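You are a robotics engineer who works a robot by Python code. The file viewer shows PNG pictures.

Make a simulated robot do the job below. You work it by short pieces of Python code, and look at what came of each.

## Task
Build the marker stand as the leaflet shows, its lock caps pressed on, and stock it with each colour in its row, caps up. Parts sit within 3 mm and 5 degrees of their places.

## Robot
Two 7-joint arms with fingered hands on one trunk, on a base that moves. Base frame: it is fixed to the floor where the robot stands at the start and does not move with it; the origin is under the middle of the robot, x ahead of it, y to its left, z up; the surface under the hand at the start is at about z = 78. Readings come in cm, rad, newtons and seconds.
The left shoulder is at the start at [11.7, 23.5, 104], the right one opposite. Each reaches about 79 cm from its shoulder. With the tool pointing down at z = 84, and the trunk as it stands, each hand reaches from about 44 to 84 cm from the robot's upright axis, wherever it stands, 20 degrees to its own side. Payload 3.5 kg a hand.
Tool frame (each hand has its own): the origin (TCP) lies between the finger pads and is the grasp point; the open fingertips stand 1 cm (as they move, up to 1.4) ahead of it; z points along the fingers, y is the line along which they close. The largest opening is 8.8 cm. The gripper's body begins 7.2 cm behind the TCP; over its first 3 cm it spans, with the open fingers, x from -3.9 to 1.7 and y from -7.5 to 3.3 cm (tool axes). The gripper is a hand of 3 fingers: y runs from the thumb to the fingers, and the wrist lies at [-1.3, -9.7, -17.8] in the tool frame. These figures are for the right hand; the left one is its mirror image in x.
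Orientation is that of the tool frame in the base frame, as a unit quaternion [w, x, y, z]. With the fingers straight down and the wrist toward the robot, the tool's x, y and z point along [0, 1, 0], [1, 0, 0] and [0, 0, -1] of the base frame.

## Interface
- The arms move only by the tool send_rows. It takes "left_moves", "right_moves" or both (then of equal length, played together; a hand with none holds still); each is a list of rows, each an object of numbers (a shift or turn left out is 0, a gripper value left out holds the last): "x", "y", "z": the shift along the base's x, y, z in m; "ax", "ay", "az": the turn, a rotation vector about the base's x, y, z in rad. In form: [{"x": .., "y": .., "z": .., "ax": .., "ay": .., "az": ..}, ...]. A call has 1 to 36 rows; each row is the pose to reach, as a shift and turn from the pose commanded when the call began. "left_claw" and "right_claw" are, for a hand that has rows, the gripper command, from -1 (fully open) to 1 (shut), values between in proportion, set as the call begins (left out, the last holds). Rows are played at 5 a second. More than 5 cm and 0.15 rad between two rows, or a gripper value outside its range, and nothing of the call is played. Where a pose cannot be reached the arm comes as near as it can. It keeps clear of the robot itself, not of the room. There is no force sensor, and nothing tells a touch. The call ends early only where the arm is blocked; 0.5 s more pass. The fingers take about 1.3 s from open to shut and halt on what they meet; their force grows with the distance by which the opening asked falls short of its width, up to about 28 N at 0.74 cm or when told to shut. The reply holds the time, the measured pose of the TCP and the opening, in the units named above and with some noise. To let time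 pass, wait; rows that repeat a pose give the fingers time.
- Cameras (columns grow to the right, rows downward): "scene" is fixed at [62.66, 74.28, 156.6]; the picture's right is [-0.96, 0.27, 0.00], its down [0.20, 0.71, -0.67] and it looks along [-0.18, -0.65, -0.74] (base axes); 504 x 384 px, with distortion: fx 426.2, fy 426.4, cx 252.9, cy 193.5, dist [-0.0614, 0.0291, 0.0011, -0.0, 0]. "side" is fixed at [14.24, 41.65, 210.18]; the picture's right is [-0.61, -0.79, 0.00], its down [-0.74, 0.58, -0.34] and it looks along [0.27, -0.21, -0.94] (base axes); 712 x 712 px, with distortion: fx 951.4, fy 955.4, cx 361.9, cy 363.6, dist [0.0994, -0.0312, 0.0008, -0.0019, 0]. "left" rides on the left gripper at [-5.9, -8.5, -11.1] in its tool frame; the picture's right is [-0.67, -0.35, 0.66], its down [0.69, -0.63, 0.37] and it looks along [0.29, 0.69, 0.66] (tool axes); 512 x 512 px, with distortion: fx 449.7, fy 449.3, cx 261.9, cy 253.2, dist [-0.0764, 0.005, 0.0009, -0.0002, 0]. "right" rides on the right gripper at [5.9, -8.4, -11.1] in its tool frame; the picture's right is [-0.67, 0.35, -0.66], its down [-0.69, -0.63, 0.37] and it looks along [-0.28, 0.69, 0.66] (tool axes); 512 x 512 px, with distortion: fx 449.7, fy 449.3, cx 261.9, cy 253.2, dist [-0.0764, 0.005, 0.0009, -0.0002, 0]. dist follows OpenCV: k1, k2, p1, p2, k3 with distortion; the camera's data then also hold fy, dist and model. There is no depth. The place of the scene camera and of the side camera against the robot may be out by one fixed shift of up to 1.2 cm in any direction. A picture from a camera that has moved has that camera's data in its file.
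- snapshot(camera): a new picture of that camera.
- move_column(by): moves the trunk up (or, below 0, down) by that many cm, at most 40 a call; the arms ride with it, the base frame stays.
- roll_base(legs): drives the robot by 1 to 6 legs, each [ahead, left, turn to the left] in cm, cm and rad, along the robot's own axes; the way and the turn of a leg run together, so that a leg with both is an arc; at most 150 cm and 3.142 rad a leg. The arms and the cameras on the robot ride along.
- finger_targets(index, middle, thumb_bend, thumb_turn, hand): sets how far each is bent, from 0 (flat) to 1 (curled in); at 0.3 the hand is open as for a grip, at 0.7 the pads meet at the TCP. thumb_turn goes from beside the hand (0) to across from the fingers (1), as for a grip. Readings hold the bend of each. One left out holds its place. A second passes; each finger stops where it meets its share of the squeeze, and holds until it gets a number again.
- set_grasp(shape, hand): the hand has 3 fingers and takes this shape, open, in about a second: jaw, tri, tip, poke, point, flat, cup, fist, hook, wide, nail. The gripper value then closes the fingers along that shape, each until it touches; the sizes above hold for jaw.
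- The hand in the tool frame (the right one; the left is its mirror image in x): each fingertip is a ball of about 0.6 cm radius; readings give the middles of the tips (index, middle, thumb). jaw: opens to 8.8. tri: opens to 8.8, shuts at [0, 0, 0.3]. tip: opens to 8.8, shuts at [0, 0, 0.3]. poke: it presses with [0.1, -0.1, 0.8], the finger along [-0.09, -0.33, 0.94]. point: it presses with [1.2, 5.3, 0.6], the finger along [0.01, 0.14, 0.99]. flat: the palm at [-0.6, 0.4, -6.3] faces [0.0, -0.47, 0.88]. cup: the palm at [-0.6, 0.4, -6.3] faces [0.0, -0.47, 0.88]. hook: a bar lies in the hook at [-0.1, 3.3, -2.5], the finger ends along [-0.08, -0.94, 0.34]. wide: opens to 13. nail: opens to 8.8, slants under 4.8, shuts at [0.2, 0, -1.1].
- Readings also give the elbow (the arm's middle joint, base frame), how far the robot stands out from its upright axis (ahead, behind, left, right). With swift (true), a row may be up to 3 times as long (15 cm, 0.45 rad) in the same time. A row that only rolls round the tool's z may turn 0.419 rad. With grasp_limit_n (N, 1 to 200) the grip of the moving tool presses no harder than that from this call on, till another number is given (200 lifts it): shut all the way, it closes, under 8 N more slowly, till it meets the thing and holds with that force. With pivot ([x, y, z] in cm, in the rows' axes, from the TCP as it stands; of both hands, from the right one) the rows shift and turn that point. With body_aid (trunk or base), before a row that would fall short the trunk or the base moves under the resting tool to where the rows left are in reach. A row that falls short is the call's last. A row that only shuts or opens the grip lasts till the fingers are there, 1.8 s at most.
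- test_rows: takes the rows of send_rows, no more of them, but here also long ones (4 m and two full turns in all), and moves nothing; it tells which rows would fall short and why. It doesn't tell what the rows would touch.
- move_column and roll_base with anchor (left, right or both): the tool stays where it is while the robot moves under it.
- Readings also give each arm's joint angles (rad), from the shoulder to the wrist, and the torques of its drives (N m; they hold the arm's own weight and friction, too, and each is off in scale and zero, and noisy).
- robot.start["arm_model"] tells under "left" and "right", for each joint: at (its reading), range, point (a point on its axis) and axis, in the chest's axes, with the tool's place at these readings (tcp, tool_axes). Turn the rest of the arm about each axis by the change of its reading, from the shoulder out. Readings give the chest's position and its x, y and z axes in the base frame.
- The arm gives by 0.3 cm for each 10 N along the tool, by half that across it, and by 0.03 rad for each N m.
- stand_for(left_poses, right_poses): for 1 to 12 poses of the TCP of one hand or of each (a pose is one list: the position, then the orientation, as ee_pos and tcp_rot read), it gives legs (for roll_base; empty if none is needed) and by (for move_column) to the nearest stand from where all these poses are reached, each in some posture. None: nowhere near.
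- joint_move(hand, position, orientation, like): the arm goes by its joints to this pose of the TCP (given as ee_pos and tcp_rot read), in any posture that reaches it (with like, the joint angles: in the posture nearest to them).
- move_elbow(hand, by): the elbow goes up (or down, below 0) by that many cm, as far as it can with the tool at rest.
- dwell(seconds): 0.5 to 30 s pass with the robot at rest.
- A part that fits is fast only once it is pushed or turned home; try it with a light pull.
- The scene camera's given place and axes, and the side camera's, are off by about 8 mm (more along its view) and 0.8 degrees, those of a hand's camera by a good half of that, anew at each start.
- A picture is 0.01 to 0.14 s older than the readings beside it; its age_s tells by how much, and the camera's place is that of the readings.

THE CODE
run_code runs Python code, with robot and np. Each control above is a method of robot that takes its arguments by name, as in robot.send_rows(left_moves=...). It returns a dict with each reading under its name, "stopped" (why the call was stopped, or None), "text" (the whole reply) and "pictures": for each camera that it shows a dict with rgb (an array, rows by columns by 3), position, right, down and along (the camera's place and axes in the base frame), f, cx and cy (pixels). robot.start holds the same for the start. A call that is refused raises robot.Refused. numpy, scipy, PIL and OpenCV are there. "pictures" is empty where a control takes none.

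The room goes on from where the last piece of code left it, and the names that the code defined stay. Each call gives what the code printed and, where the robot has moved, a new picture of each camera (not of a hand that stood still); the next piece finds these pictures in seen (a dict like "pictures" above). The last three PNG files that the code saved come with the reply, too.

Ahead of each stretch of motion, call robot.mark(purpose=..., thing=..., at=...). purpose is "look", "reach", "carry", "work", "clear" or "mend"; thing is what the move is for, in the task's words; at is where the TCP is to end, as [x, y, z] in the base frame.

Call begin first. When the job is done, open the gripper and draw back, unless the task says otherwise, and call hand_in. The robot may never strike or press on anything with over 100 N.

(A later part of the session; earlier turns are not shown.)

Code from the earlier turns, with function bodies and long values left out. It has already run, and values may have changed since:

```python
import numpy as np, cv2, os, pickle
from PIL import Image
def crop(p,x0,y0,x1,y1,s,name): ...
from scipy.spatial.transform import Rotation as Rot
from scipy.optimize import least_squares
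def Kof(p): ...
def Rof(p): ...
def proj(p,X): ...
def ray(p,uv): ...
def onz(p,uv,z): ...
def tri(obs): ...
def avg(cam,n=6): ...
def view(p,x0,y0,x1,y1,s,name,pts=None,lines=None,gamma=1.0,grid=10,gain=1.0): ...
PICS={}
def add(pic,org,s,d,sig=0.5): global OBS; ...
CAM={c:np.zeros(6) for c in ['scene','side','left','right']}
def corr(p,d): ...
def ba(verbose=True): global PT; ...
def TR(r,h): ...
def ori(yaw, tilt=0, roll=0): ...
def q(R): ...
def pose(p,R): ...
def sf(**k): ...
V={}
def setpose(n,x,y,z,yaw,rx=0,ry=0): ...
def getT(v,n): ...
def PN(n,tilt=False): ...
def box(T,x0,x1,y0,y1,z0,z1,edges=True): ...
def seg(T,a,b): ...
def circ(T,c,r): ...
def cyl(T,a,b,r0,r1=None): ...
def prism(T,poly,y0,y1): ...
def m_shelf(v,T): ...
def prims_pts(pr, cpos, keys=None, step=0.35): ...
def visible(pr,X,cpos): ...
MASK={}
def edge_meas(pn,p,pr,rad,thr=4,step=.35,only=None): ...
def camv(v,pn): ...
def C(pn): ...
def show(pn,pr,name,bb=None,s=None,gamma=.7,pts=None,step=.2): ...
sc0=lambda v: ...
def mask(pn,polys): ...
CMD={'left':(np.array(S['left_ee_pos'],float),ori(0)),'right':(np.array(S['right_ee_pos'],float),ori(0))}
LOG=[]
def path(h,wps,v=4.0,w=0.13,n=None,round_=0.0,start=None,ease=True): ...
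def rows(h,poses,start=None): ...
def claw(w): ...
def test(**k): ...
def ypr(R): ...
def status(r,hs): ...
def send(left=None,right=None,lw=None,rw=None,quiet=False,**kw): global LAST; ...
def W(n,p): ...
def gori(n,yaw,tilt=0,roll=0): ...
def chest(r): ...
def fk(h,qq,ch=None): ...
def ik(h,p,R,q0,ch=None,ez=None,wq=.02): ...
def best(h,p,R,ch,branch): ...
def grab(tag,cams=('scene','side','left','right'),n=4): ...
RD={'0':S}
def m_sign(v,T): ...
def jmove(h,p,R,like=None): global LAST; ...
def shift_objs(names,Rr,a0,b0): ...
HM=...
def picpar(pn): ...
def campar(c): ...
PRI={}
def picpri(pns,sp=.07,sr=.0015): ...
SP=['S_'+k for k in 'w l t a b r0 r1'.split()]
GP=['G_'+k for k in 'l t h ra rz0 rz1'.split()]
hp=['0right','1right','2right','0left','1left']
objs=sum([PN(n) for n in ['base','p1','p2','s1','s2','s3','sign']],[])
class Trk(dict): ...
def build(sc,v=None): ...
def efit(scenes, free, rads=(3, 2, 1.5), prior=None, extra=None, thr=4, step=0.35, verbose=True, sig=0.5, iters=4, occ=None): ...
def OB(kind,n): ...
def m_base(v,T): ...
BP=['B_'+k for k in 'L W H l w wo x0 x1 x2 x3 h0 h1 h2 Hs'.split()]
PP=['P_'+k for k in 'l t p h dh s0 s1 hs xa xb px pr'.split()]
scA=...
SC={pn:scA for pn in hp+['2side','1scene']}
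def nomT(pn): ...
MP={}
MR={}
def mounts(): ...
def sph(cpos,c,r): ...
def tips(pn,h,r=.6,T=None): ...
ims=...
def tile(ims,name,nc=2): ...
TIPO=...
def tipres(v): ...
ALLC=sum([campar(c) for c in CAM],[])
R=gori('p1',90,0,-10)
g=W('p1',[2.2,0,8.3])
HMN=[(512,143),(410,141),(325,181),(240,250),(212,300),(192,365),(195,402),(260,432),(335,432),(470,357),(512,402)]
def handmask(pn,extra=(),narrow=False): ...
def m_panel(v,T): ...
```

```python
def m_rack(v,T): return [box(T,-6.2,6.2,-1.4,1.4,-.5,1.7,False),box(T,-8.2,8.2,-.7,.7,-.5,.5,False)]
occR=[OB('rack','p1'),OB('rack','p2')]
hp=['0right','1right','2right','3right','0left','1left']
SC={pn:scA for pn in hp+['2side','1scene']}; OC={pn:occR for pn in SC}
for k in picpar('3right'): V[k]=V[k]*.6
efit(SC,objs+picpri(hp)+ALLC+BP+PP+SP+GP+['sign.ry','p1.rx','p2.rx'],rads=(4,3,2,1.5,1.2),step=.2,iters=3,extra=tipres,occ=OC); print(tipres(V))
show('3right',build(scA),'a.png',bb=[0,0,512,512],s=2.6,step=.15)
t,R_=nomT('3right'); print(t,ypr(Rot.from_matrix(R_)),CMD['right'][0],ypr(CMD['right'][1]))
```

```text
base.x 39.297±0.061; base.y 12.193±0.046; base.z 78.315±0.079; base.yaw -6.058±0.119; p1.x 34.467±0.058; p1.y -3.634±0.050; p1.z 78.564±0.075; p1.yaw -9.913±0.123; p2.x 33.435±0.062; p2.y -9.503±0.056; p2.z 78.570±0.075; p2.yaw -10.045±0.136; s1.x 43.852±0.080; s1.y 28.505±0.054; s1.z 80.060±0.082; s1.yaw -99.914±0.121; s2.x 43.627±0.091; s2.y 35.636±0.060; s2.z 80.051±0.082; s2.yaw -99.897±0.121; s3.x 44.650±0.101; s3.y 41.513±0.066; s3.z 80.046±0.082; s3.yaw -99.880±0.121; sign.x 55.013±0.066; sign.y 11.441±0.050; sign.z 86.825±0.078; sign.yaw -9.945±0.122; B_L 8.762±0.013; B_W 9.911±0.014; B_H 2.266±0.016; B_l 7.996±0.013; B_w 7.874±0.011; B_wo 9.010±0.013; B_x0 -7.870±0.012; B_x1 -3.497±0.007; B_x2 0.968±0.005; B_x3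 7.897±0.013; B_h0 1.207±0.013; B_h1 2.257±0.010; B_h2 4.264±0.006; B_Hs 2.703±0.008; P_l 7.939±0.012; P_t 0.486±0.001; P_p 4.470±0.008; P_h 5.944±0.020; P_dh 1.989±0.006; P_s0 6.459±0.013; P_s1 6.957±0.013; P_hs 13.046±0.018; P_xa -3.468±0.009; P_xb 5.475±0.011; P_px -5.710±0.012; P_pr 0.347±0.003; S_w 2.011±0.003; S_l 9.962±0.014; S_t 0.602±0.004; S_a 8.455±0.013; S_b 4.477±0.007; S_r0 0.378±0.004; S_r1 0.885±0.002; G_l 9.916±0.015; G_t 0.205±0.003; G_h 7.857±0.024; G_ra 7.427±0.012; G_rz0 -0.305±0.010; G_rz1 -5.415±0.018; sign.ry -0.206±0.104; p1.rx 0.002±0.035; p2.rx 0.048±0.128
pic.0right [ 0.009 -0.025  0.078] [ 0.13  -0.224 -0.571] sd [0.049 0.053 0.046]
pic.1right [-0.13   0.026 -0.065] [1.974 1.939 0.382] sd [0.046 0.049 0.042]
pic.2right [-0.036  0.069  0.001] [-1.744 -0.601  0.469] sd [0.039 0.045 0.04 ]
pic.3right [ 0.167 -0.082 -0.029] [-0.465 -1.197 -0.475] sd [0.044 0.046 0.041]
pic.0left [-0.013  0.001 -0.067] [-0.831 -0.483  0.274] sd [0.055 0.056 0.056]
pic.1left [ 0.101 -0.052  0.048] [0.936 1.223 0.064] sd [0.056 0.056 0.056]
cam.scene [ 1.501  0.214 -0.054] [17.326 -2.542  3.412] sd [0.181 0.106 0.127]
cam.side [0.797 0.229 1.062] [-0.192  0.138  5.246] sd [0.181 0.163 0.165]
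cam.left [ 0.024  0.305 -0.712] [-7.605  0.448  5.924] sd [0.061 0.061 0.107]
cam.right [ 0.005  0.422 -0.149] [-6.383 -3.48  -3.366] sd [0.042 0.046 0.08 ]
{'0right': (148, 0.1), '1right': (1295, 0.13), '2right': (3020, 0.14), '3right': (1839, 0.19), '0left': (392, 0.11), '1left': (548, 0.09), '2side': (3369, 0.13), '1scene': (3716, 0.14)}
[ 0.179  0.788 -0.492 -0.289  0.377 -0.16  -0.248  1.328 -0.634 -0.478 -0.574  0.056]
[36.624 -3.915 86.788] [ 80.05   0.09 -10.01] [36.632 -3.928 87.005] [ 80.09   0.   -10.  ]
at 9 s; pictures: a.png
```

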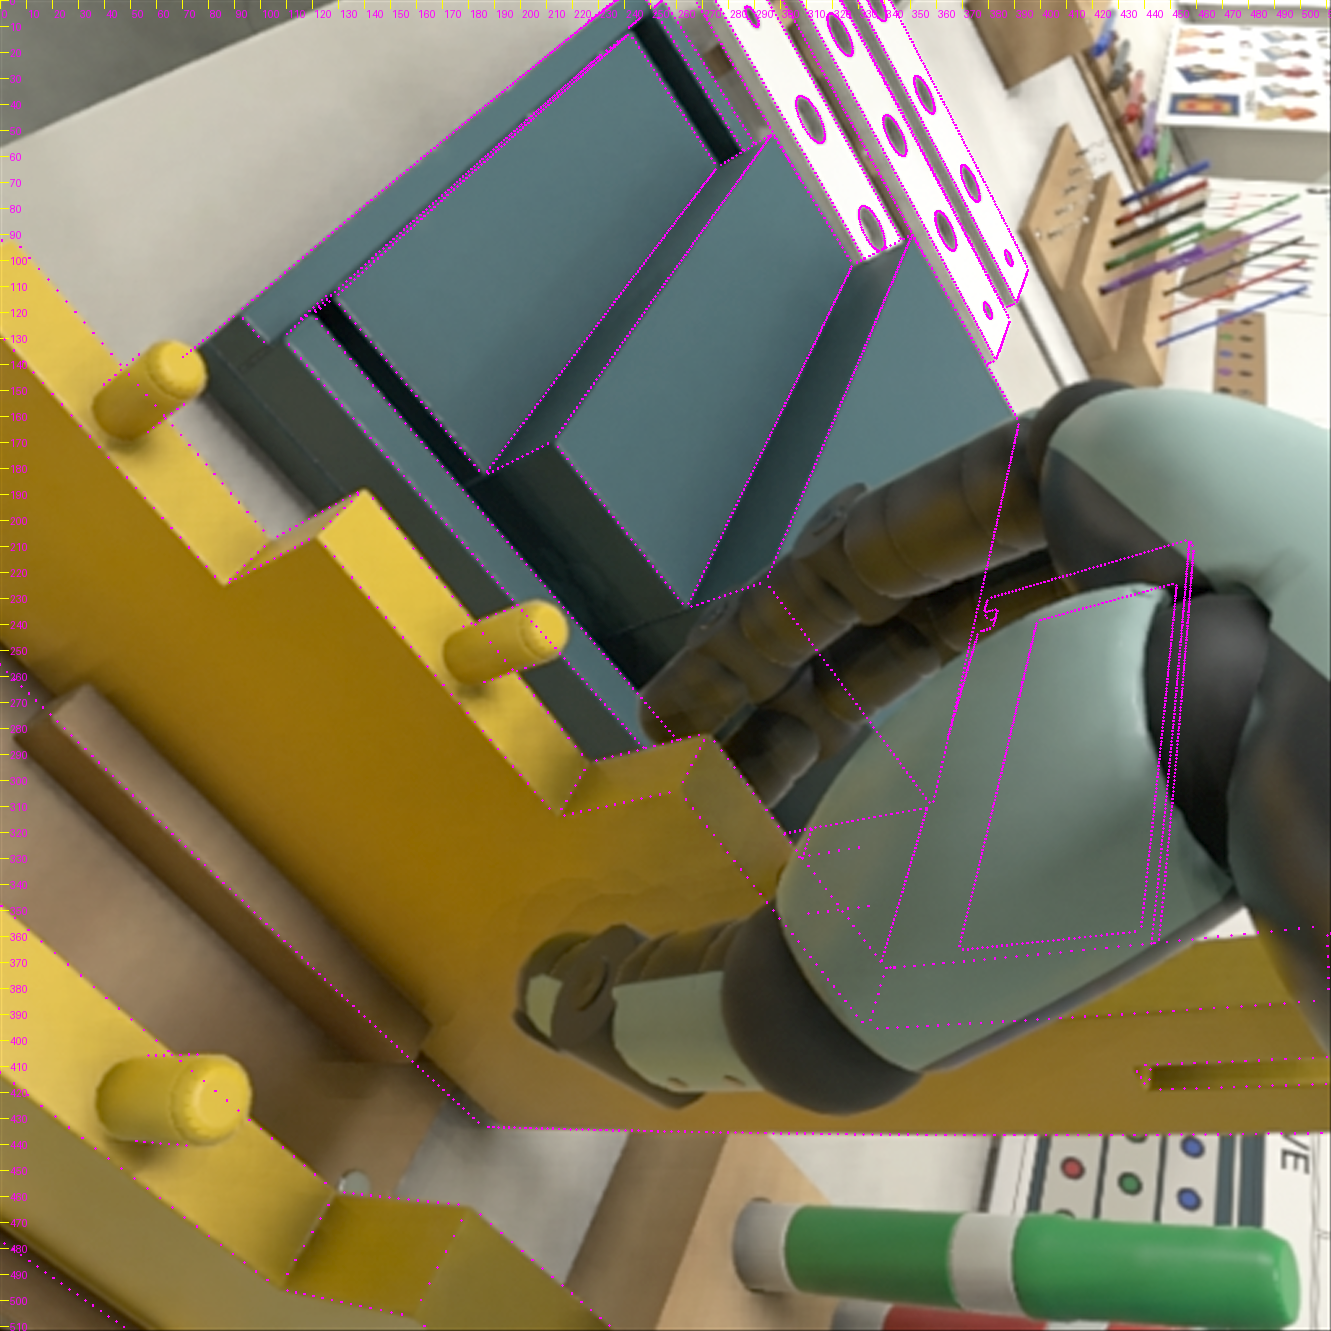

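```python
def setT(n,t,Rm):
    e=Rot.from_matrix(Rm).as_euler('ZYX',degrees=True); setpose(n,*t,e[0],e[2],e[1])
HELD={}
def attach(h,n):
    t,Rm=getT(V,n); p,R=CMD[h]; HELD[h]=(R.inv().apply(t-p),R.inv()*Rot.from_matrix(Rm))
def predict(h,n):
    p,R=CMD[h]; a,b=HELD[h]; setT(n,p+R.apply(a),(R*b).as_matrix())
def tcp_for(h,t,Rm):
    a,b=HELD[h]; R=Rot.from_matrix(Rm)*b.inv(); return np.array(t)-R.apply(a),R
def grip(h,w=0,**k): return send(**{h:[CMD[h]],h[0]+'w':w},**k)
def mk(purpose,thing,at): robot.mark(purpose=purpose,thing=thing,at=[round(float(x),2) for x in at])
r=grip('right',0); attach('right','p1')
Rb=getT(V,'base')[1]; GY=(V['B_w']+V['B_wo'])/2
hov,Rh=tcp_for('right',W('base',[0,GY+.25,7.0]),Rb); g=CMD['right'][0]; R=CMD['right'][1]
ps=path('right',[(g+[0,0,2.5],R,1.5),(g+[0,0,7.8],R,3),(hov+[0,0,1.2],Rh,3.5),(hov,Rh,1.5)],round_=.6)
tr=test(right=ps)
if r['right_grip_width']>.5 and 'every row' in tr['text']:
    mk('carry','first side panel to the left groove',tcp_for('right',W('base',[0,GY,1.2]),Rb)[0])
    r=send(right=ps); grab('4',('scene','side','right'))
```

```text
right t=10.5 [36.52 -3.97 86.86] err [-0.112 -0.042 -0.145] [-0.18  0.    0.11] w 0.66 tips [[0.42, 0.98, 0.26], [-0.97, 1.05, 0.34], [-0.02, -0.69, 0.28]] 
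   q [1.351, 1.332, -0.953, 2.143, 1.922, -1.096, -0.054] tq [9.79, 5.01, 6.46, -0.36, 0.09, 0.4, 0.08] elb [17.4, -37.58, 104.17]
every row is in reach
right fingertips at the last pose, as now bent (base frame): [[42.1, 21.6, 93.4], [43.5, 21.6, 93.6], [42.4, 20.0, 93.6]]
right t=14.3 [42.34 20.72 93.67] err [-0.055  0.031 -0.086] [-0.03  0.12 -0.05] w 0.52 tips [[0.6, 0.89, 0.31], [-0.7, 0.83, 0.36], [0.29, -0.82, 0.2]] 
   q [1.831, 0.56, -1.103, 1.508, 1.881, -1.285, 0.187] tq [14.76, 4.26, 6.71, -0.62, 0.12, 0.24, 0.1] elb [29.77, -15.44, 106.53]
at 14 s; pictures: scene, right, side
```

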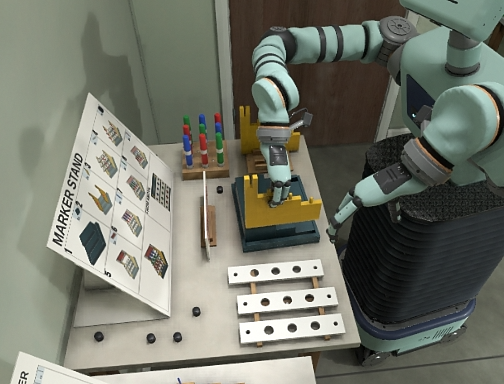

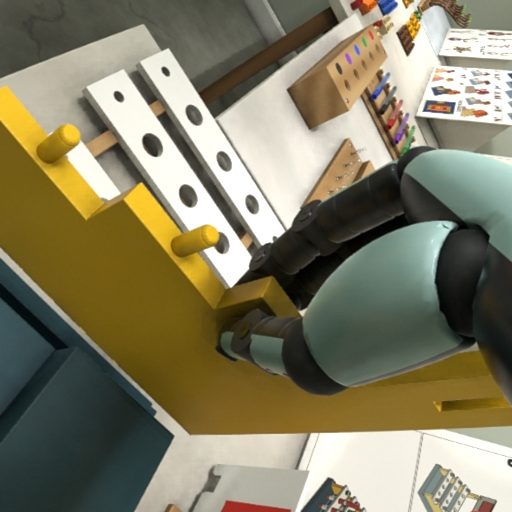

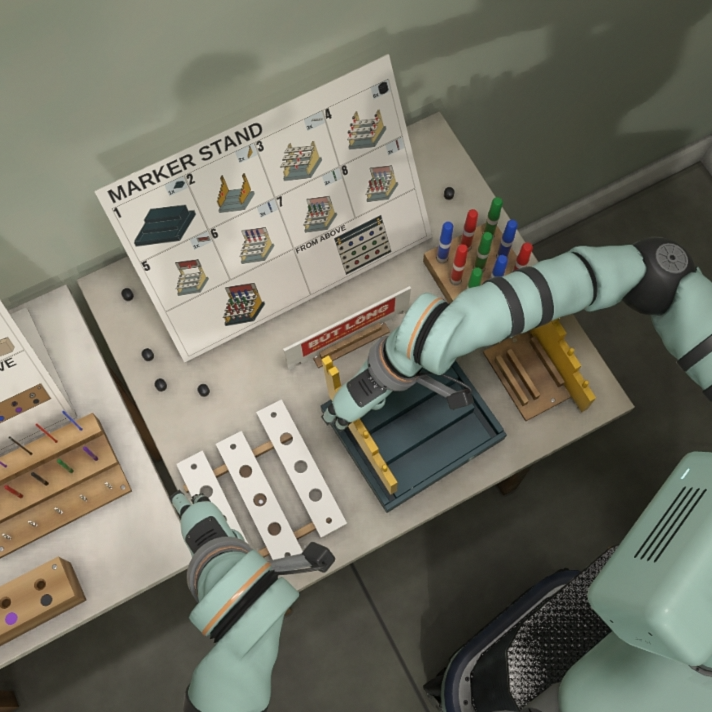

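```python
def robot_caps(rd):
    o=[]
    for h in ('left','right'):
        t,R=TR(rd,h); m=1 if h=='right' else -1; f=lambda x,y,z:t+R.apply([m*x,y,z])
        tk,Rk,pts=fk(h,rd[h+'_joint angles'],chest(rd)); wr=f(-1.3,-9.7,-17.8); el=np.array(rd[h+'_elbow']); ft=[t+R.apply(x) for x in rd[h+'_fingertips']]
        o+=[(pts[1],el,6.5),(el,wr,5.6),(wr,f(-1.3,-6.5,-13),4.6),(f(-1.3,-6,-12),f(-.8,-.5,-7.3),3.0),(f(0,-8.4,-14),f(6.2,-9.2,-12.2),2.2),(f(-.5,-4.5,-9),f(0,-4,-5),1.9),(f(0,-4,-5),ft[2],1.0)]
        for i,x in ((0,1.0),(1,-1.3)):
            k=f(x,1.6,-6.3); tl=np.array(rd[h+'_fingertips'][i]); mid=f(x*.8,max(2.6,tl[1]*.6+2),-3); o+=[(k,mid,1.1),(mid,ft[i],.9)]
    return o
def automask(pn):
    c=PICS[pn][0]; rd=RD[pn[:-len(c)]]
    if c in ('left','right'): return handmask(pn,narrow=rd[c+'_grip_width']<6)
    p=C(pn); m=np.zeros(p['rgb'].shape[:2],np.uint8)
    for a,b,r in robot_caps(rd):
        for s in np.linspace(0,1,14):
            X=a+(b-a)*s; d=(X-p['position'])@p['along']
            if d>10:
                u=proj(p,X)
                if np.abs(u).max()<2000: cv2.circle(m,(int(u[0]),int(u[1])),int(r*p['f']/d+1),1,-1)
    MASK[pn]=m>0
def rel(n,ref='base'):
    t,R=getT(V,n); t0,R0_=getT(V,ref); return R0_.T@(t-t0),Rot.from_matrix(R0_.T@R).as_euler('ZYX',degrees=True)
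def zoom(pn,sc,c,rad,size=620,gamma=.7,step=.15,pts=None):
    p=C(pn); u=proj(p,c); d=(np.array(c)-p['position'])@p['along']; r=int(rad*p['f']/d)+1
    return show(pn,build(sc),None,bb=[int(u[0])-r,int(u[1])-r,int(u[0])+r,int(u[1])+r],s=size/(2*r),gamma=gamma,step=step,pts=pts)
for c in ('scene','side','right'): automask('4'+c)
predict('right','p1'); print(rel('p1'))
picpri(hp,sp=.09); 
static=[OB('base','base'),OB('shelf','s1'),OB('shelf','s2'),OB('shelf','s3'),OB('sign','sign')]
efit({'4right':static},picpri(['4right'],sp=.09),rads=(5,3,2,1.5),step=.2,occ={'4right':[OB('panel','p1')]})
sc=static+[OB('panel','p1')]
efit({'4right':[OB('panel','p1')]},PN('p1',True),rads=(12,8,5,3,2),step=.15,iters=3); print(rel('p1'))
efit({'4'+c:sc for c in ('scene','side','right')},PN('p1',True)+picpar('4right'),rads=(2,1.5,1.2),step=.2); print(rel('p1'))
show('4right',build(sc),'a.png',bb=[0,0,512,512],s=2.4,step=.15)
tile([zoom('4side',sc,W('p1',[0,0,5]),12),zoom('4scene',sc,W('p1',[0,0,5]),12)],'b.png')
```

```text
(array([-0.   ,  8.692,  7.   ]), array([-0.,  0.,  0.]))

pic.4right [-0.072 -0.098 -0.125] [-0.621 -1.468  0.95 ] sd [0.01  0.011 0.006]
{'4right': (1152, 0.11)}
p1.x 40.374±0.007; p1.y 20.918±0.005; p1.z 85.192±0.009; p1.yaw -7.596±0.036; p1.rx -0.128±0.022; p1.ry -2.066±0.043
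{'4right': (375, 0.45)}
(array([0.15 , 8.79 , 6.877]), array([-1.538, -2.066, -0.128]))
p1.x 40.269±0.008; p1.y 20.774±0.005; p1.z 85.376±0.009; p1.yaw -6.760±0.032; p1.rx -0.466±0.032; p1.ry -1.394±0.044
pic.4right [-0.057 -0.063 -0.115] [ 0.304 -1.97   1.399] sd [0.009 0.009 0.005]
{'4scene': (2858, 0.15), '4side': (2493, 0.13), '4right': (1397, 0.14)}
(array([0.061, 8.636, 7.061]), array([-0.702, -1.394, -0.466]))
at 14 s; pictures: a.png, b.png
```

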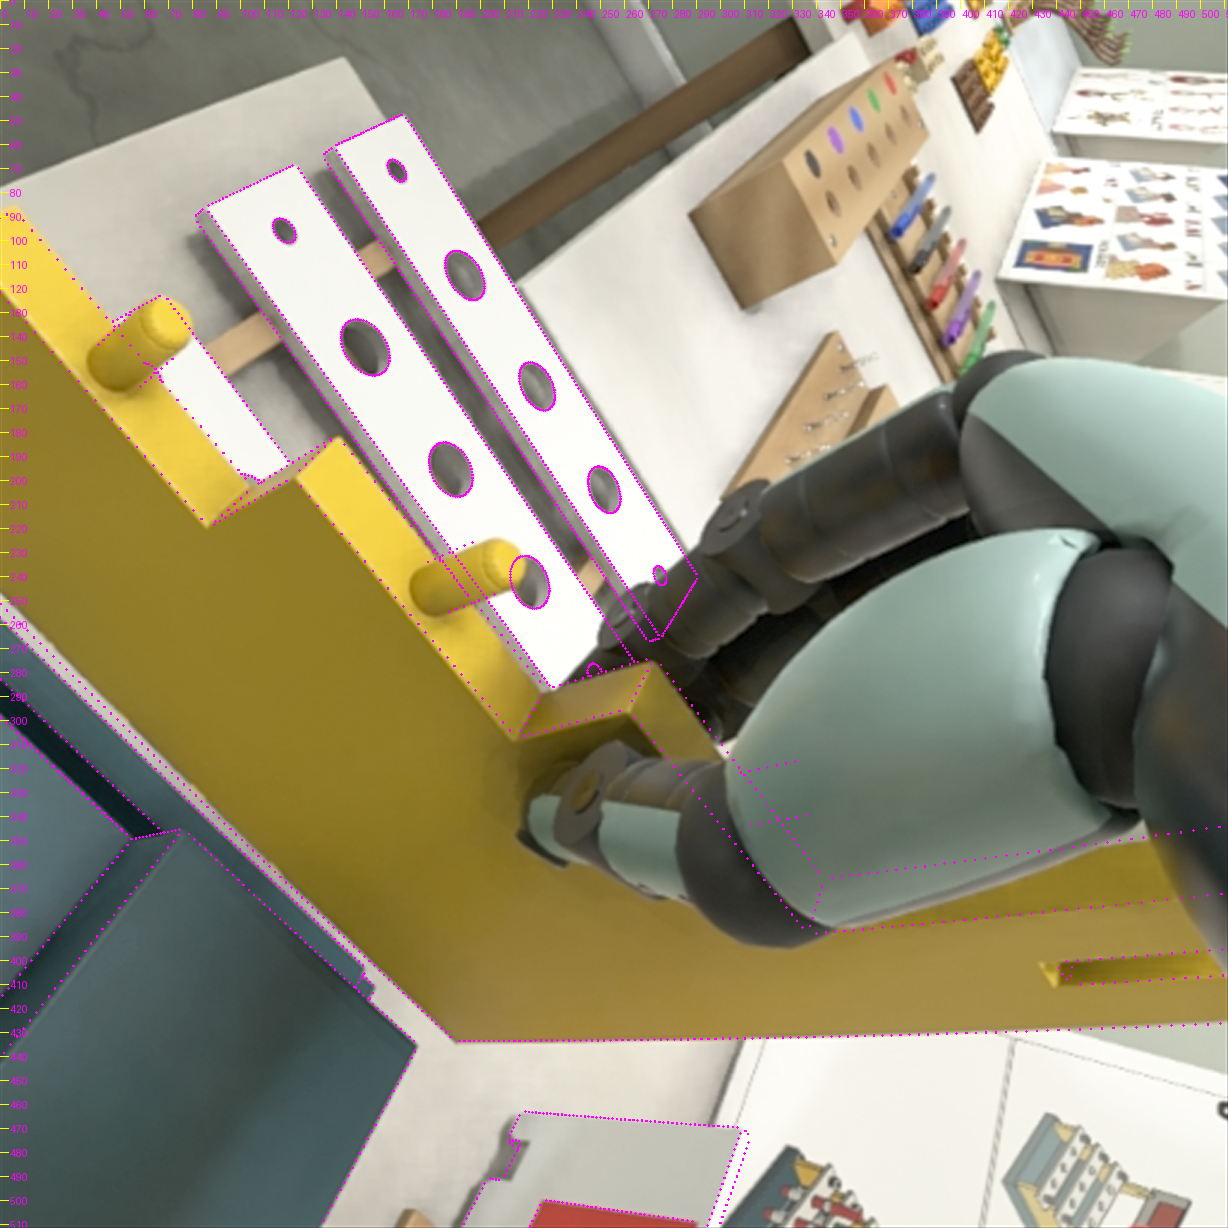

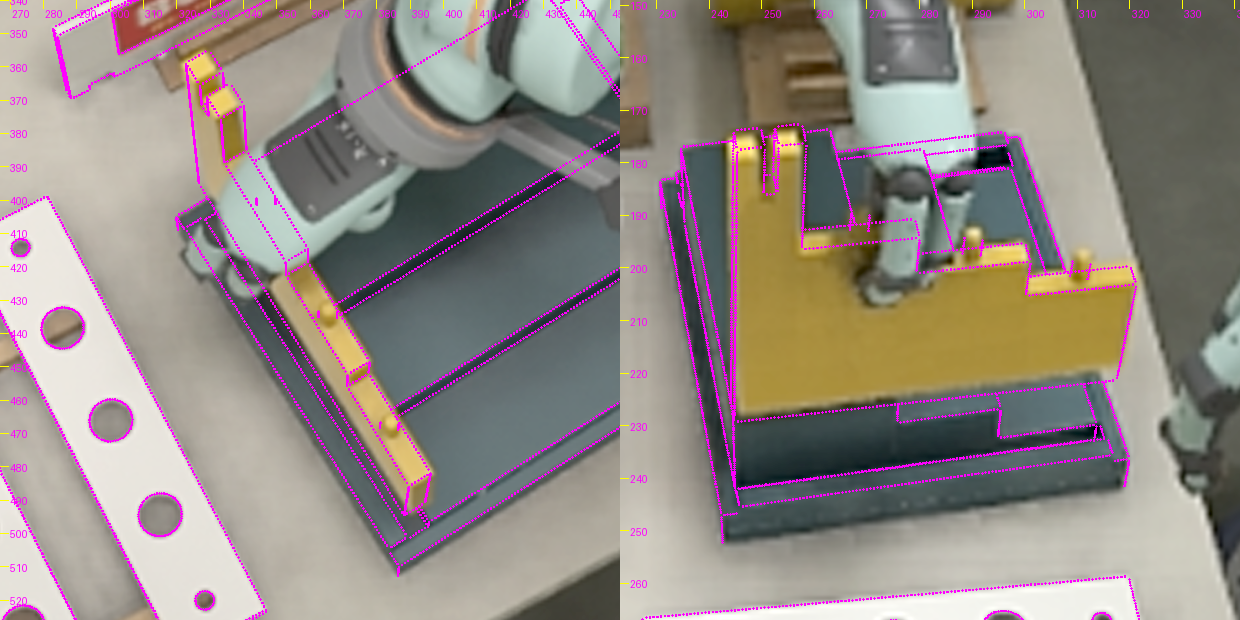

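```python
for k in ('P_H','P_h','P_hs'): V[k]-=.45
for n in ('p1','p2'): V[n+'.z']+=.45
t,Rm=getT(V,'p1'); setT('p1_4',t,Rm); setpose('p1_0',34.467,-3.634,78.564+.45,-9.913)
PRI['P_H']=.3;PRI['P_h']=.3;PRI['P_hs']=.3
scA=[OB('base','base'),OB('panel','p1_0'),OB('panel','p2')]+static[1:]
occR=[OB('rack','p1_0'),OB('rack','p2')]
SC={pn:scA for pn in hp+['2side','1scene']}; OC={pn:occR for pn in SC}
sc=static+[OB('panel','p1_4')]
for c in ('scene','side','right'): SC['4'+c]=sc
hp.append('4right')
efit({'4'+c:sc for c in ('scene','side','right')},PN('p1_4',True)+picpar('4right'),rads=(6,4,3,2),step=.2,verbose=False); print(rel('p1_4'))
objs=sum([PN(n) for n in ['base','p1_0','p2','s1','s2','s3','sign']],[])
efit(SC,objs+PN('p1_4',True)+picpri(hp,.09)+ALLC+BP+PP+['P_H']+SP+GP+['sign.ry'],rads=(2,1.5,1.2),step=.2,iters=3,extra=tipres,occ=OC); print(rel('p1_4'))
show('4right',build(sc),'a.png',bb=[0,0,512,512],s=2.4,step=.15)
tile([zoom('4side',sc,W('p1',[0,0,5]),12),zoom('4scene',sc,W('p1',[0,0,5]),12)],'b.png')
```

```text
(array([-0.115,  8.499,  7.465]), array([-0.606, -0.111, -1.437]))
base.x 39.344±0.062; base.y 12.227±0.050; base.z 78.331±0.080; base.yaw -6.132±0.115; p1_0.x 34.490±0.066; p1_0.y -3.576±0.054; p1_0.z 79.118±0.084; p1_0.yaw -9.977±0.118; p2.x 33.448±0.071; p2.y -9.438±0.057; p2.z 79.127±0.084; p2.yaw -10.095±0.121; s1.x 43.893±0.075; s1.y 28.516±0.054; s1.z 80.084±0.082; s1.yaw -100.004±0.117; s2.x 43.675±0.084; s2.y 35.640±0.059; s2.z 80.078±0.082; s2.yaw -99.985±0.116; s3.x 44.704±0.092; s3.y 41.507±0.063; s3.z 80.077±0.082; s3.yaw -99.964±0.117; sign.x 55.019±0.067; sign.y 11.457±0.055; sign.z 86.840±0.079; sign.yaw -10.011±0.118; p1_4.x 40.097±0.067; p1_4.y 20.680±0.052; p1_4.z 85.858±0.080; p1_4.yaw -6.836±0.118; p1_4.rx -1.605±0.036; p1_4.ry 0.028±0.043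; B_L 8.758±0.011; B_W 9.899±0.012; B_H 2.271±0.013; B_l 7.998±0.012; B_w 7.866±0.010; B_wo 9.006±0.011; B_x0 -7.876±0.011; B_x1 -3.506±0.006; B_x2 0.956±0.005; B_x3 7.872±0.011; B_h0 1.225±0.011; B_h1 2.250±0.009; B_h2 4.265±0.006; B_Hs 2.707±0.007; P_l 7.930±0.011; P_t 0.486±0.001; P_p 4.467±0.007; P_h 5.400±0.014; P_dh 1.986±0.005; P_s0 6.457±0.011; P_s1 6.952±0.011; P_hs 12.496±0.021; P_xa -3.462±0.007; P_xb 5.471±0.009; P_px -5.702±0.010; P_pr 0.344±0.002; P_H 14.923±0.024; S_w 2.007±0.003; S_l 9.945±0.012; S_t 0.599±0.003; S_a 8.442±0.011; S_b 4.471±0.006; S_r0 0.381±0.003; S_r1 0.887±0.002; G_l 9.897±0.013; G_t 0.202±0.002; G_h 7.865±0.019; G_ra 7.419±0.010; G_rz0 -0.306±0.009; G_rz1 -5.414±0.014; sign.ry -0.243±0.078
pic.0right [-0.018 -0.02   0.105] [-0.045 -0.479 -0.448] sd [0.057 0.063 0.053]
pic.1right [-0.155 -0.    -0.048] [ 1.878  2.286 -0.017] sd [0.054 0.056 0.049]
pic.2right [-0.016  0.079  0.043] [-1.31  -0.157  0.232] sd [0.043 0.05  0.045]
pic.3right [ 0.198 -0.091 -0.005] [-0.295 -0.629 -0.935] sd [0.047 0.051 0.044]
pic.0left [-0.005 -0.01  -0.084] [-0.705 -0.331  0.261] sd [0.064 0.065 0.068]
pic.1left [ 0.117 -0.087  0.06 ] [0.933 0.939 0.151] sd [0.064 0.066 0.068]
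pic.4right [-0.03  -0.049 -0.11 ] [-0.094 -1.29   1.038] sd [0.045 0.053 0.05 ]
cam.scene [1.565 0.214 0.029] [17.214 -3.294  5.147] sd [0.157 0.096 0.112]
cam.side [0.492 0.279 1.218] [0.24  2.176 6.099] sd [0.13  0.098 0.148]
cam.left [ 0.006  0.325 -0.646] [-6.555  0.813  6.913] sd [0.059 0.061 0.11 ]
cam.right [ 0.001  0.395 -0.114] [-7.129 -3.593 -2.215] sd [0.041 0.045 0.084]
{'0right': (151, 0.11), '1right': (1291, 0.13), '2right': (3002, 0.15), '3right': (1828, 0.19), '0left': (390, 0.09), '1left': (546, 0.08), '2side': (3258, 0.13), '1scene': (3673, 0.14), '4scene': (2869, 0.14), '4side': (2506, 0.11), '4right': (1424, 0.11)}
(array([-0.155,  8.485,  7.527]), array([-0.704,  0.028, -1.605]))
at 14 s; pictures: a.png, b.png
```

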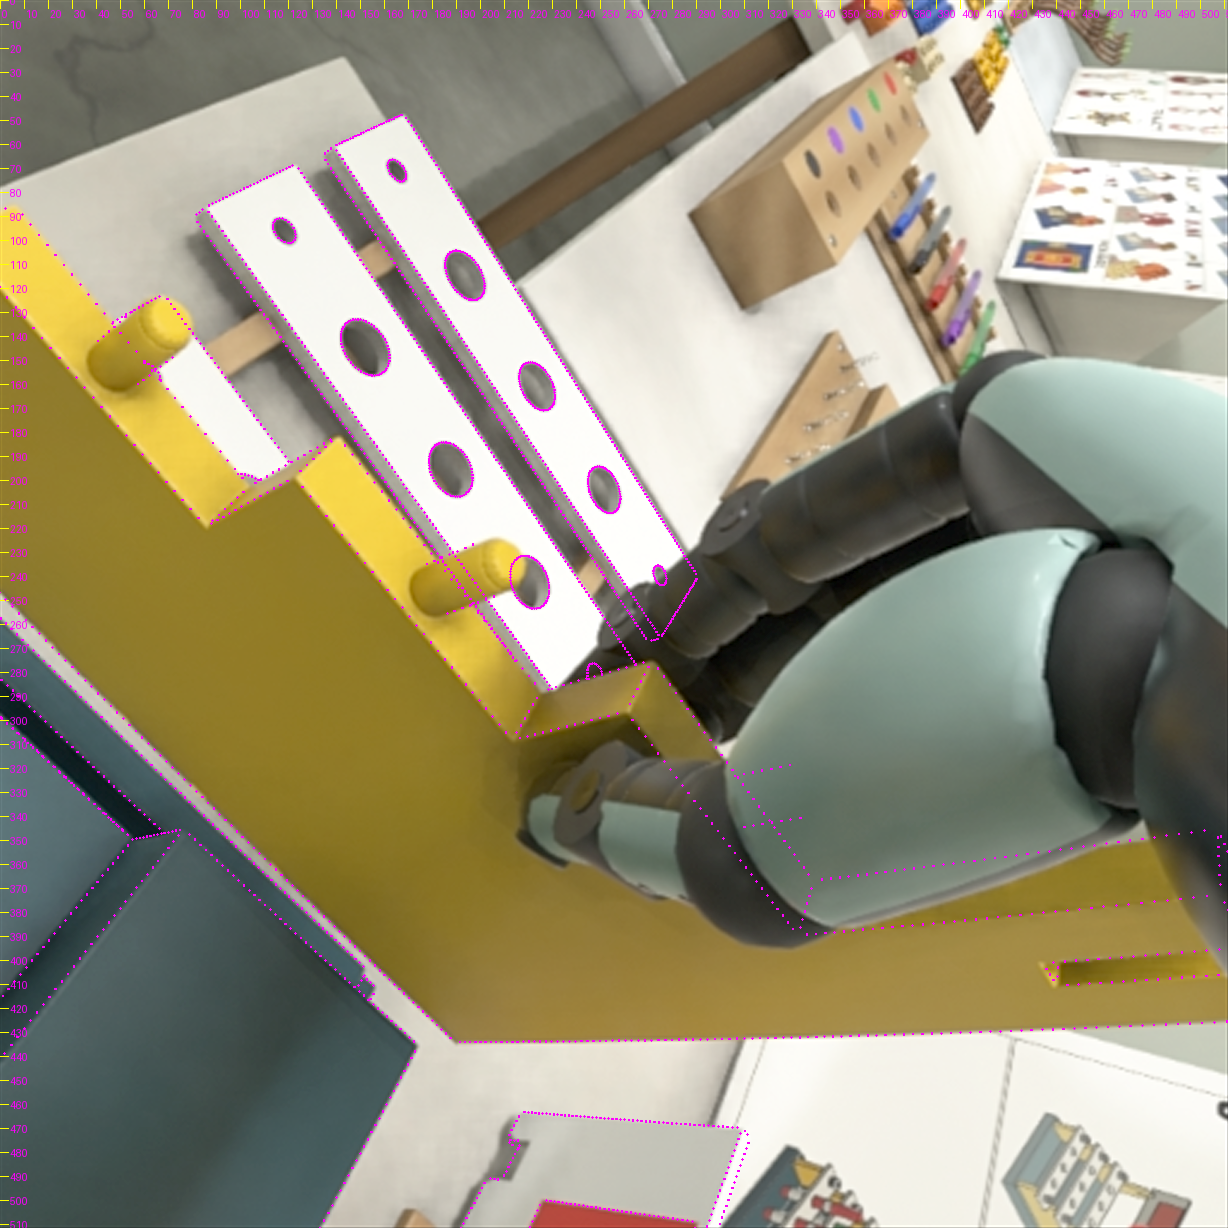

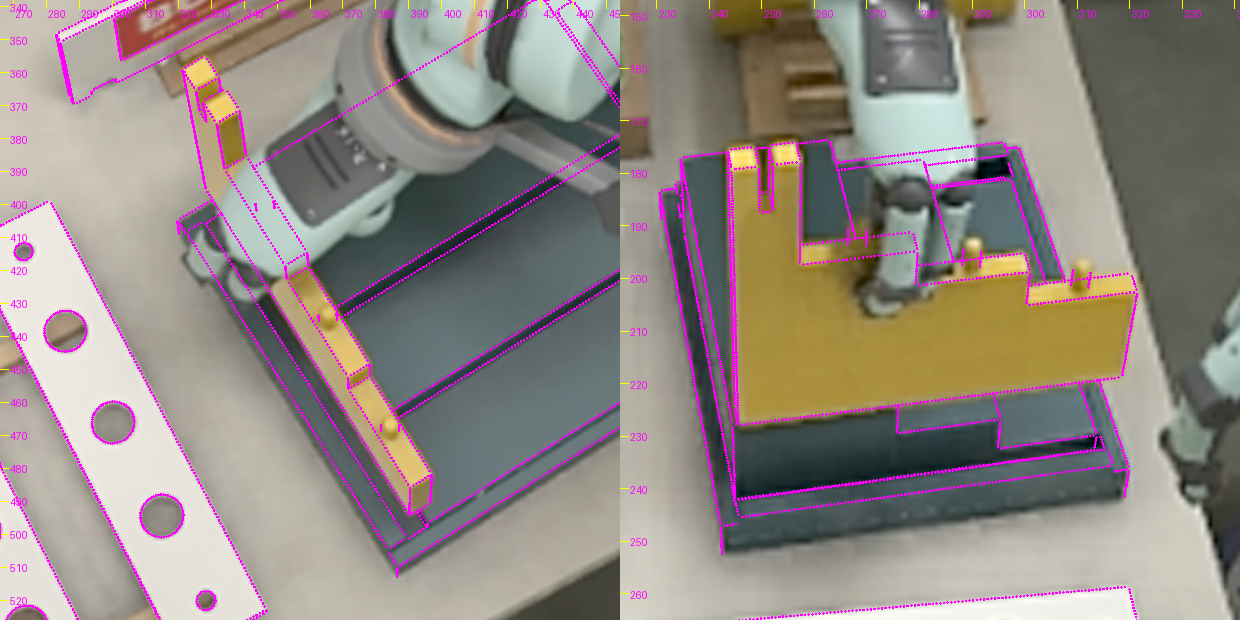

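```python
setT('p1',*getT(V,'p1_4')); attach('right','p1')
Rb=getT(V,'base')[1]; GY=(V['B_w']+V['B_wo'])/2
a,Ra=tcp_for('right',W('base',[0,GY+.15,6.8]),Rb); b,_=tcp_for('right',W('base',[0,GY+.06,3.15]),Rb)
r=send(right=path('right',[(a,Ra,.5),(b,Ra,1.2)])); grab('5',('scene','side','right'))
def meas(tag,h,kind,n,stat,cams=('scene','side'),rads=(6,4,2.5,1.5,1.2),pri=None,step=.2,occ=()):
    pns=[tag+c for c in cams]+[tag+h]
    for pn in pns: automask(pn)
    predict(h,n); ob=OB(kind,n); pp=picpri([tag+h],.09)
    efit({tag+h:stat},pp,rads=(6,4,2.5,1.5),step=step,occ={tag+h:[ob]+list(occ)},verbose=False,iters=3)
    pr=dict(PRI); pr.update(pri or {})
    efit({pn:[ob] for pn in pns},PN(n,True),rads=rads[:3],step=step,prior=pr,occ={pn:stat+list(occ) for pn in pns},verbose=False,iters=3)
    efit({pn:stat+[ob] for pn in pns},PN(n,True)+pp,rads=rads[3:],step=step,prior=pr,occ={pn:list(occ) for pn in pns},iters=3); print('rel',rel(n))
    setT(n+'_'+tag,*getT(V,n)); return stat+[ob]
sc=meas('5','right','panel','p1',static)
tile([zoom('5side',sc,W('p1',[0,0,5]),12),zoom('5scene',sc,W('p1',[0,0,5]),12)],'b.png'); show('5right',build(sc),'a.png',bb=[0,0,512,512],s=2.2,step=.15)
```

```text
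right t=15.9 [42.52 20.52 89.29] err [-0.002  0.028 -0.096] [0.13 0.12 0.1 ] w 0.47 tips [[0.6, 0.89, 0.31], [-0.9, 0.81, 0.21], [0.36, -0.76, 0.13]] 
   q [1.723, 0.559, -1.11, 1.543, 1.782, -1.197, 0.136] tq [14.27, 4.2, 6.41, 0.43, 0.05, 0.3, 0.16] elb [29.52, -16.59, 103.14]
p1.x 40.383±0.011; p1.y 20.995±0.012; p1.z 81.414±0.009; p1.yaw -9.323±0.061; p1.rx 0.935±0.083; p1.ry -1.252±0.073
pic.5right [ 0.057  0.039 -0.169] [-1.791 -0.963 -0.084] sd [0.008 0.008 0.005]
{'5scene': (2640, 0.15), '5side': (2351, 0.11), '5right': (1130, 0.12)}
rel (array([0.096, 8.829, 3.082]), array([-3.191, -1.252,  0.935]))
at 16 s; pictures: scene, right, side, b.png, a.png
```

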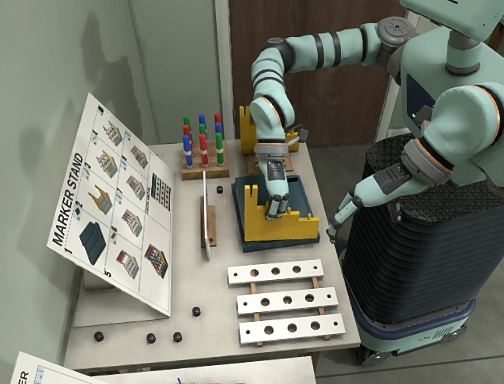

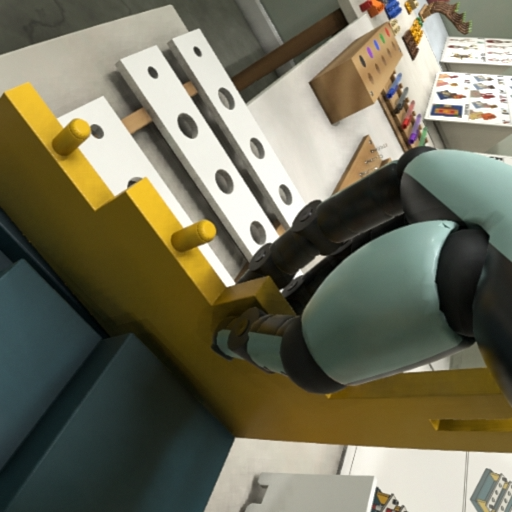

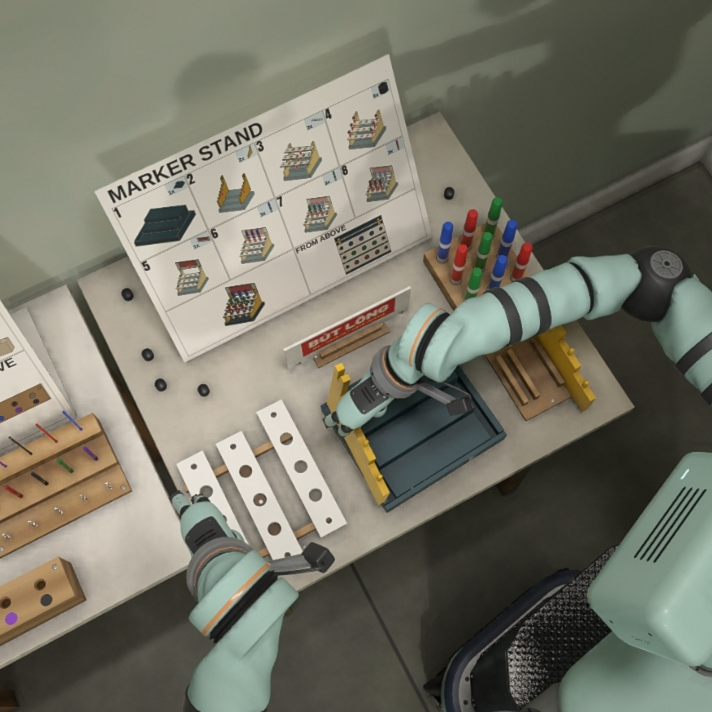

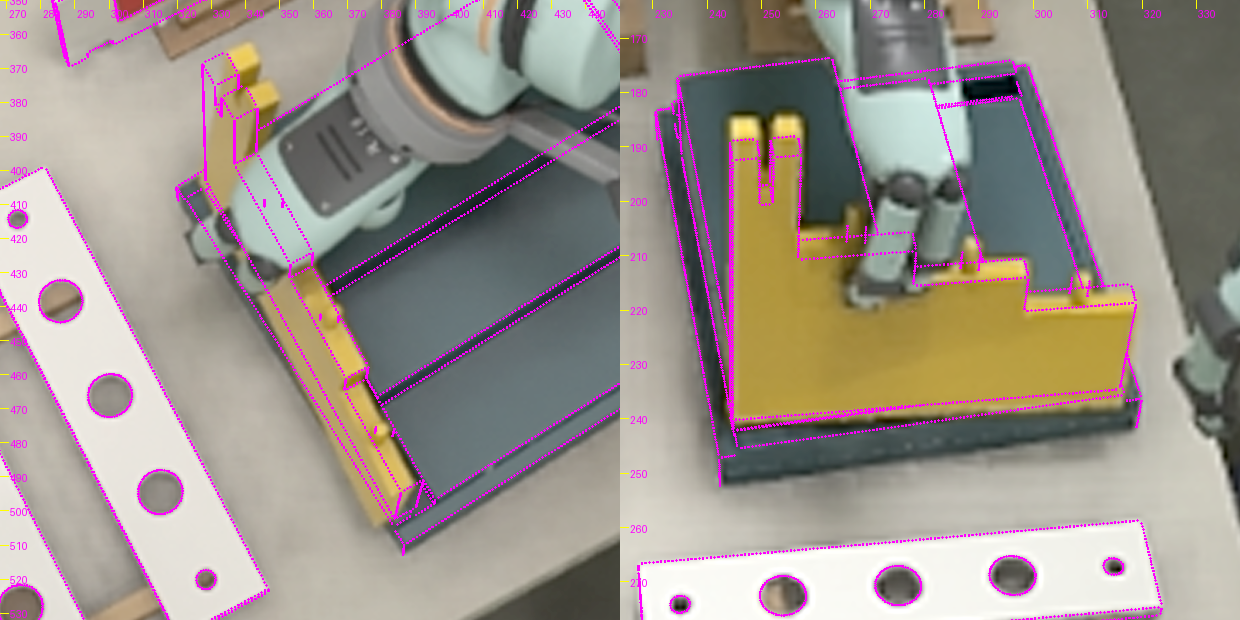

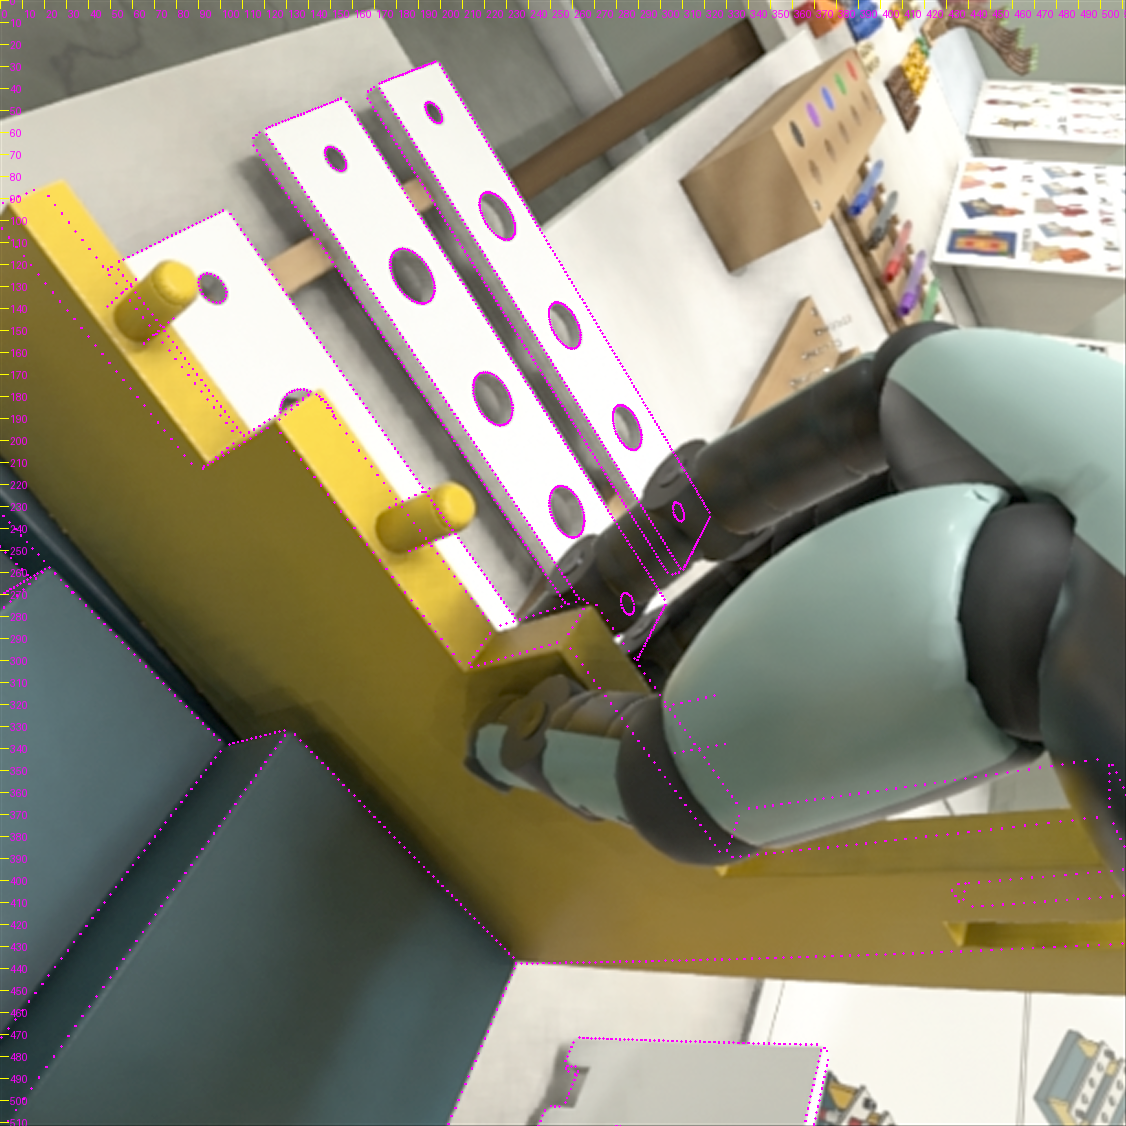

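```python
def pfit(n,obs,free=None,pri=None):
    # obs: (pic, local xyz, uv)
    free=free or PN(n,True); x0=np.array([V[k] for k in free])
    def f(x):
        v={**V,**dict(zip(free,x))}; t,Rm=getT(v,n)
        return np.r_[np.concatenate([proj(C(pn),t+Rm@np.array(X,float))-uv for pn,X,uv in obs]),.02*(x-x0)]
    s=least_squares(f,x0); V.update(zip(free,s.x)); print('pfit',np.round(s.fun[:-len(free)],1))
l,t_,h,dh,xa,p_=[V['P_'+k] for k in 'l t h dh xa p'.split()]
pfit('p1',[('5right',[-l,-t_,h],np.array([8,206])/2.2),('5right',[-l,t_,h],np.array([63,181])/2.2),('5right',[xa,-t_,h],np.array([210,464])/2.2),('5right',[xa,t_,h+dh],np.array([320,390])/2.2),('5right',[xa+p_,-t_,h+dh],np.array([465,668])/2.2),('5right',[xa+p_,t_,h+2*dh],np.array([591,606])/2.2),('5right',[V['P_xb'],-t_,h+2*dh],np.array([722,878])/2.2),('5right',[V['P_s1'],-t_,V['P_hs']],np.array([958,946])/2.2)])
print(rel('p1'))
efit({'5'+c:sc for c in ('scene','side','right')},PN('p1',True)+picpar('5right'),rads=(3,2,1.5,1.2),step=.2); print(rel('p1'))
tile([zoom('5side',sc,W('p1',[0,0,5]),12),zoom('5scene',sc,W('p1',[0,0,5]),12)],'b.png'); show('5right',build(sc),'a.png',bb=[0,0,512,512],s=2.2,step=.15)
tile([view(PICS[t+'scene'][1],255,170,305,225,11,None) for t in '45']+[view(PICS[t+'right'][1],190,180,410,400,2.6,None,gamma=.5) for t in '45'],'c.png')
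for r_ in LOG[-4:]: print(r_['right_bend'],r_['right_fingertips'])
```

```text
pfit [-0.1 -0.2  0.2  0.2  0.1  0.2  0.3 -0.5 -0.1  1.3 -0.4  0.  -0.6 -1.4  0.6  0.4]
(array([0.248, 9.544, 3.194]), array([-4.538, -1.867,  6.795]))
p1.x 40.570±0.006; p1.y 21.545±0.004; p1.z 81.518±0.006; p1.yaw -11.264±0.027; p1.rx 5.804±0.032; p1.ry -1.892±0.035
pic.5right [ 0.064  0.045 -0.157] [-1.603 -1.213  0.056] sd [0.007 0.007 0.005]
{'5scene': (2619, 0.13), '5side': (2492, 0.11), '5right': (1328, 0.13)}
(array([0.224, 9.396, 3.186]), array([-5.131, -1.892,  5.804]))
[0.56, 0.56, 0.56, 1.0] [[0.47, 2.19, 0.32], [-0.87, 2.08, 0.33], [0.03, -2.2, 0.29]]
[0.68, 0.67, 0.68, 1.0] [[0.42, 0.98, 0.26], [-0.97, 1.05, 0.34], [-0.02, -0.69, 0.28]]
[0.68, 0.67, 0.68, 1.0] [[0.6, 0.89, 0.31], [-0.7, 0.83, 0.36], [0.29, -0.82, 0.2]]
[0.68, 0.69, 0.69, 1.0] [[0.6, 0.89, 0.31], [-0.9, 0.81, 0.21], [0.36, -0.76, 0.13]]
at 16 s; pictures: b.png, a.png, c.png
```

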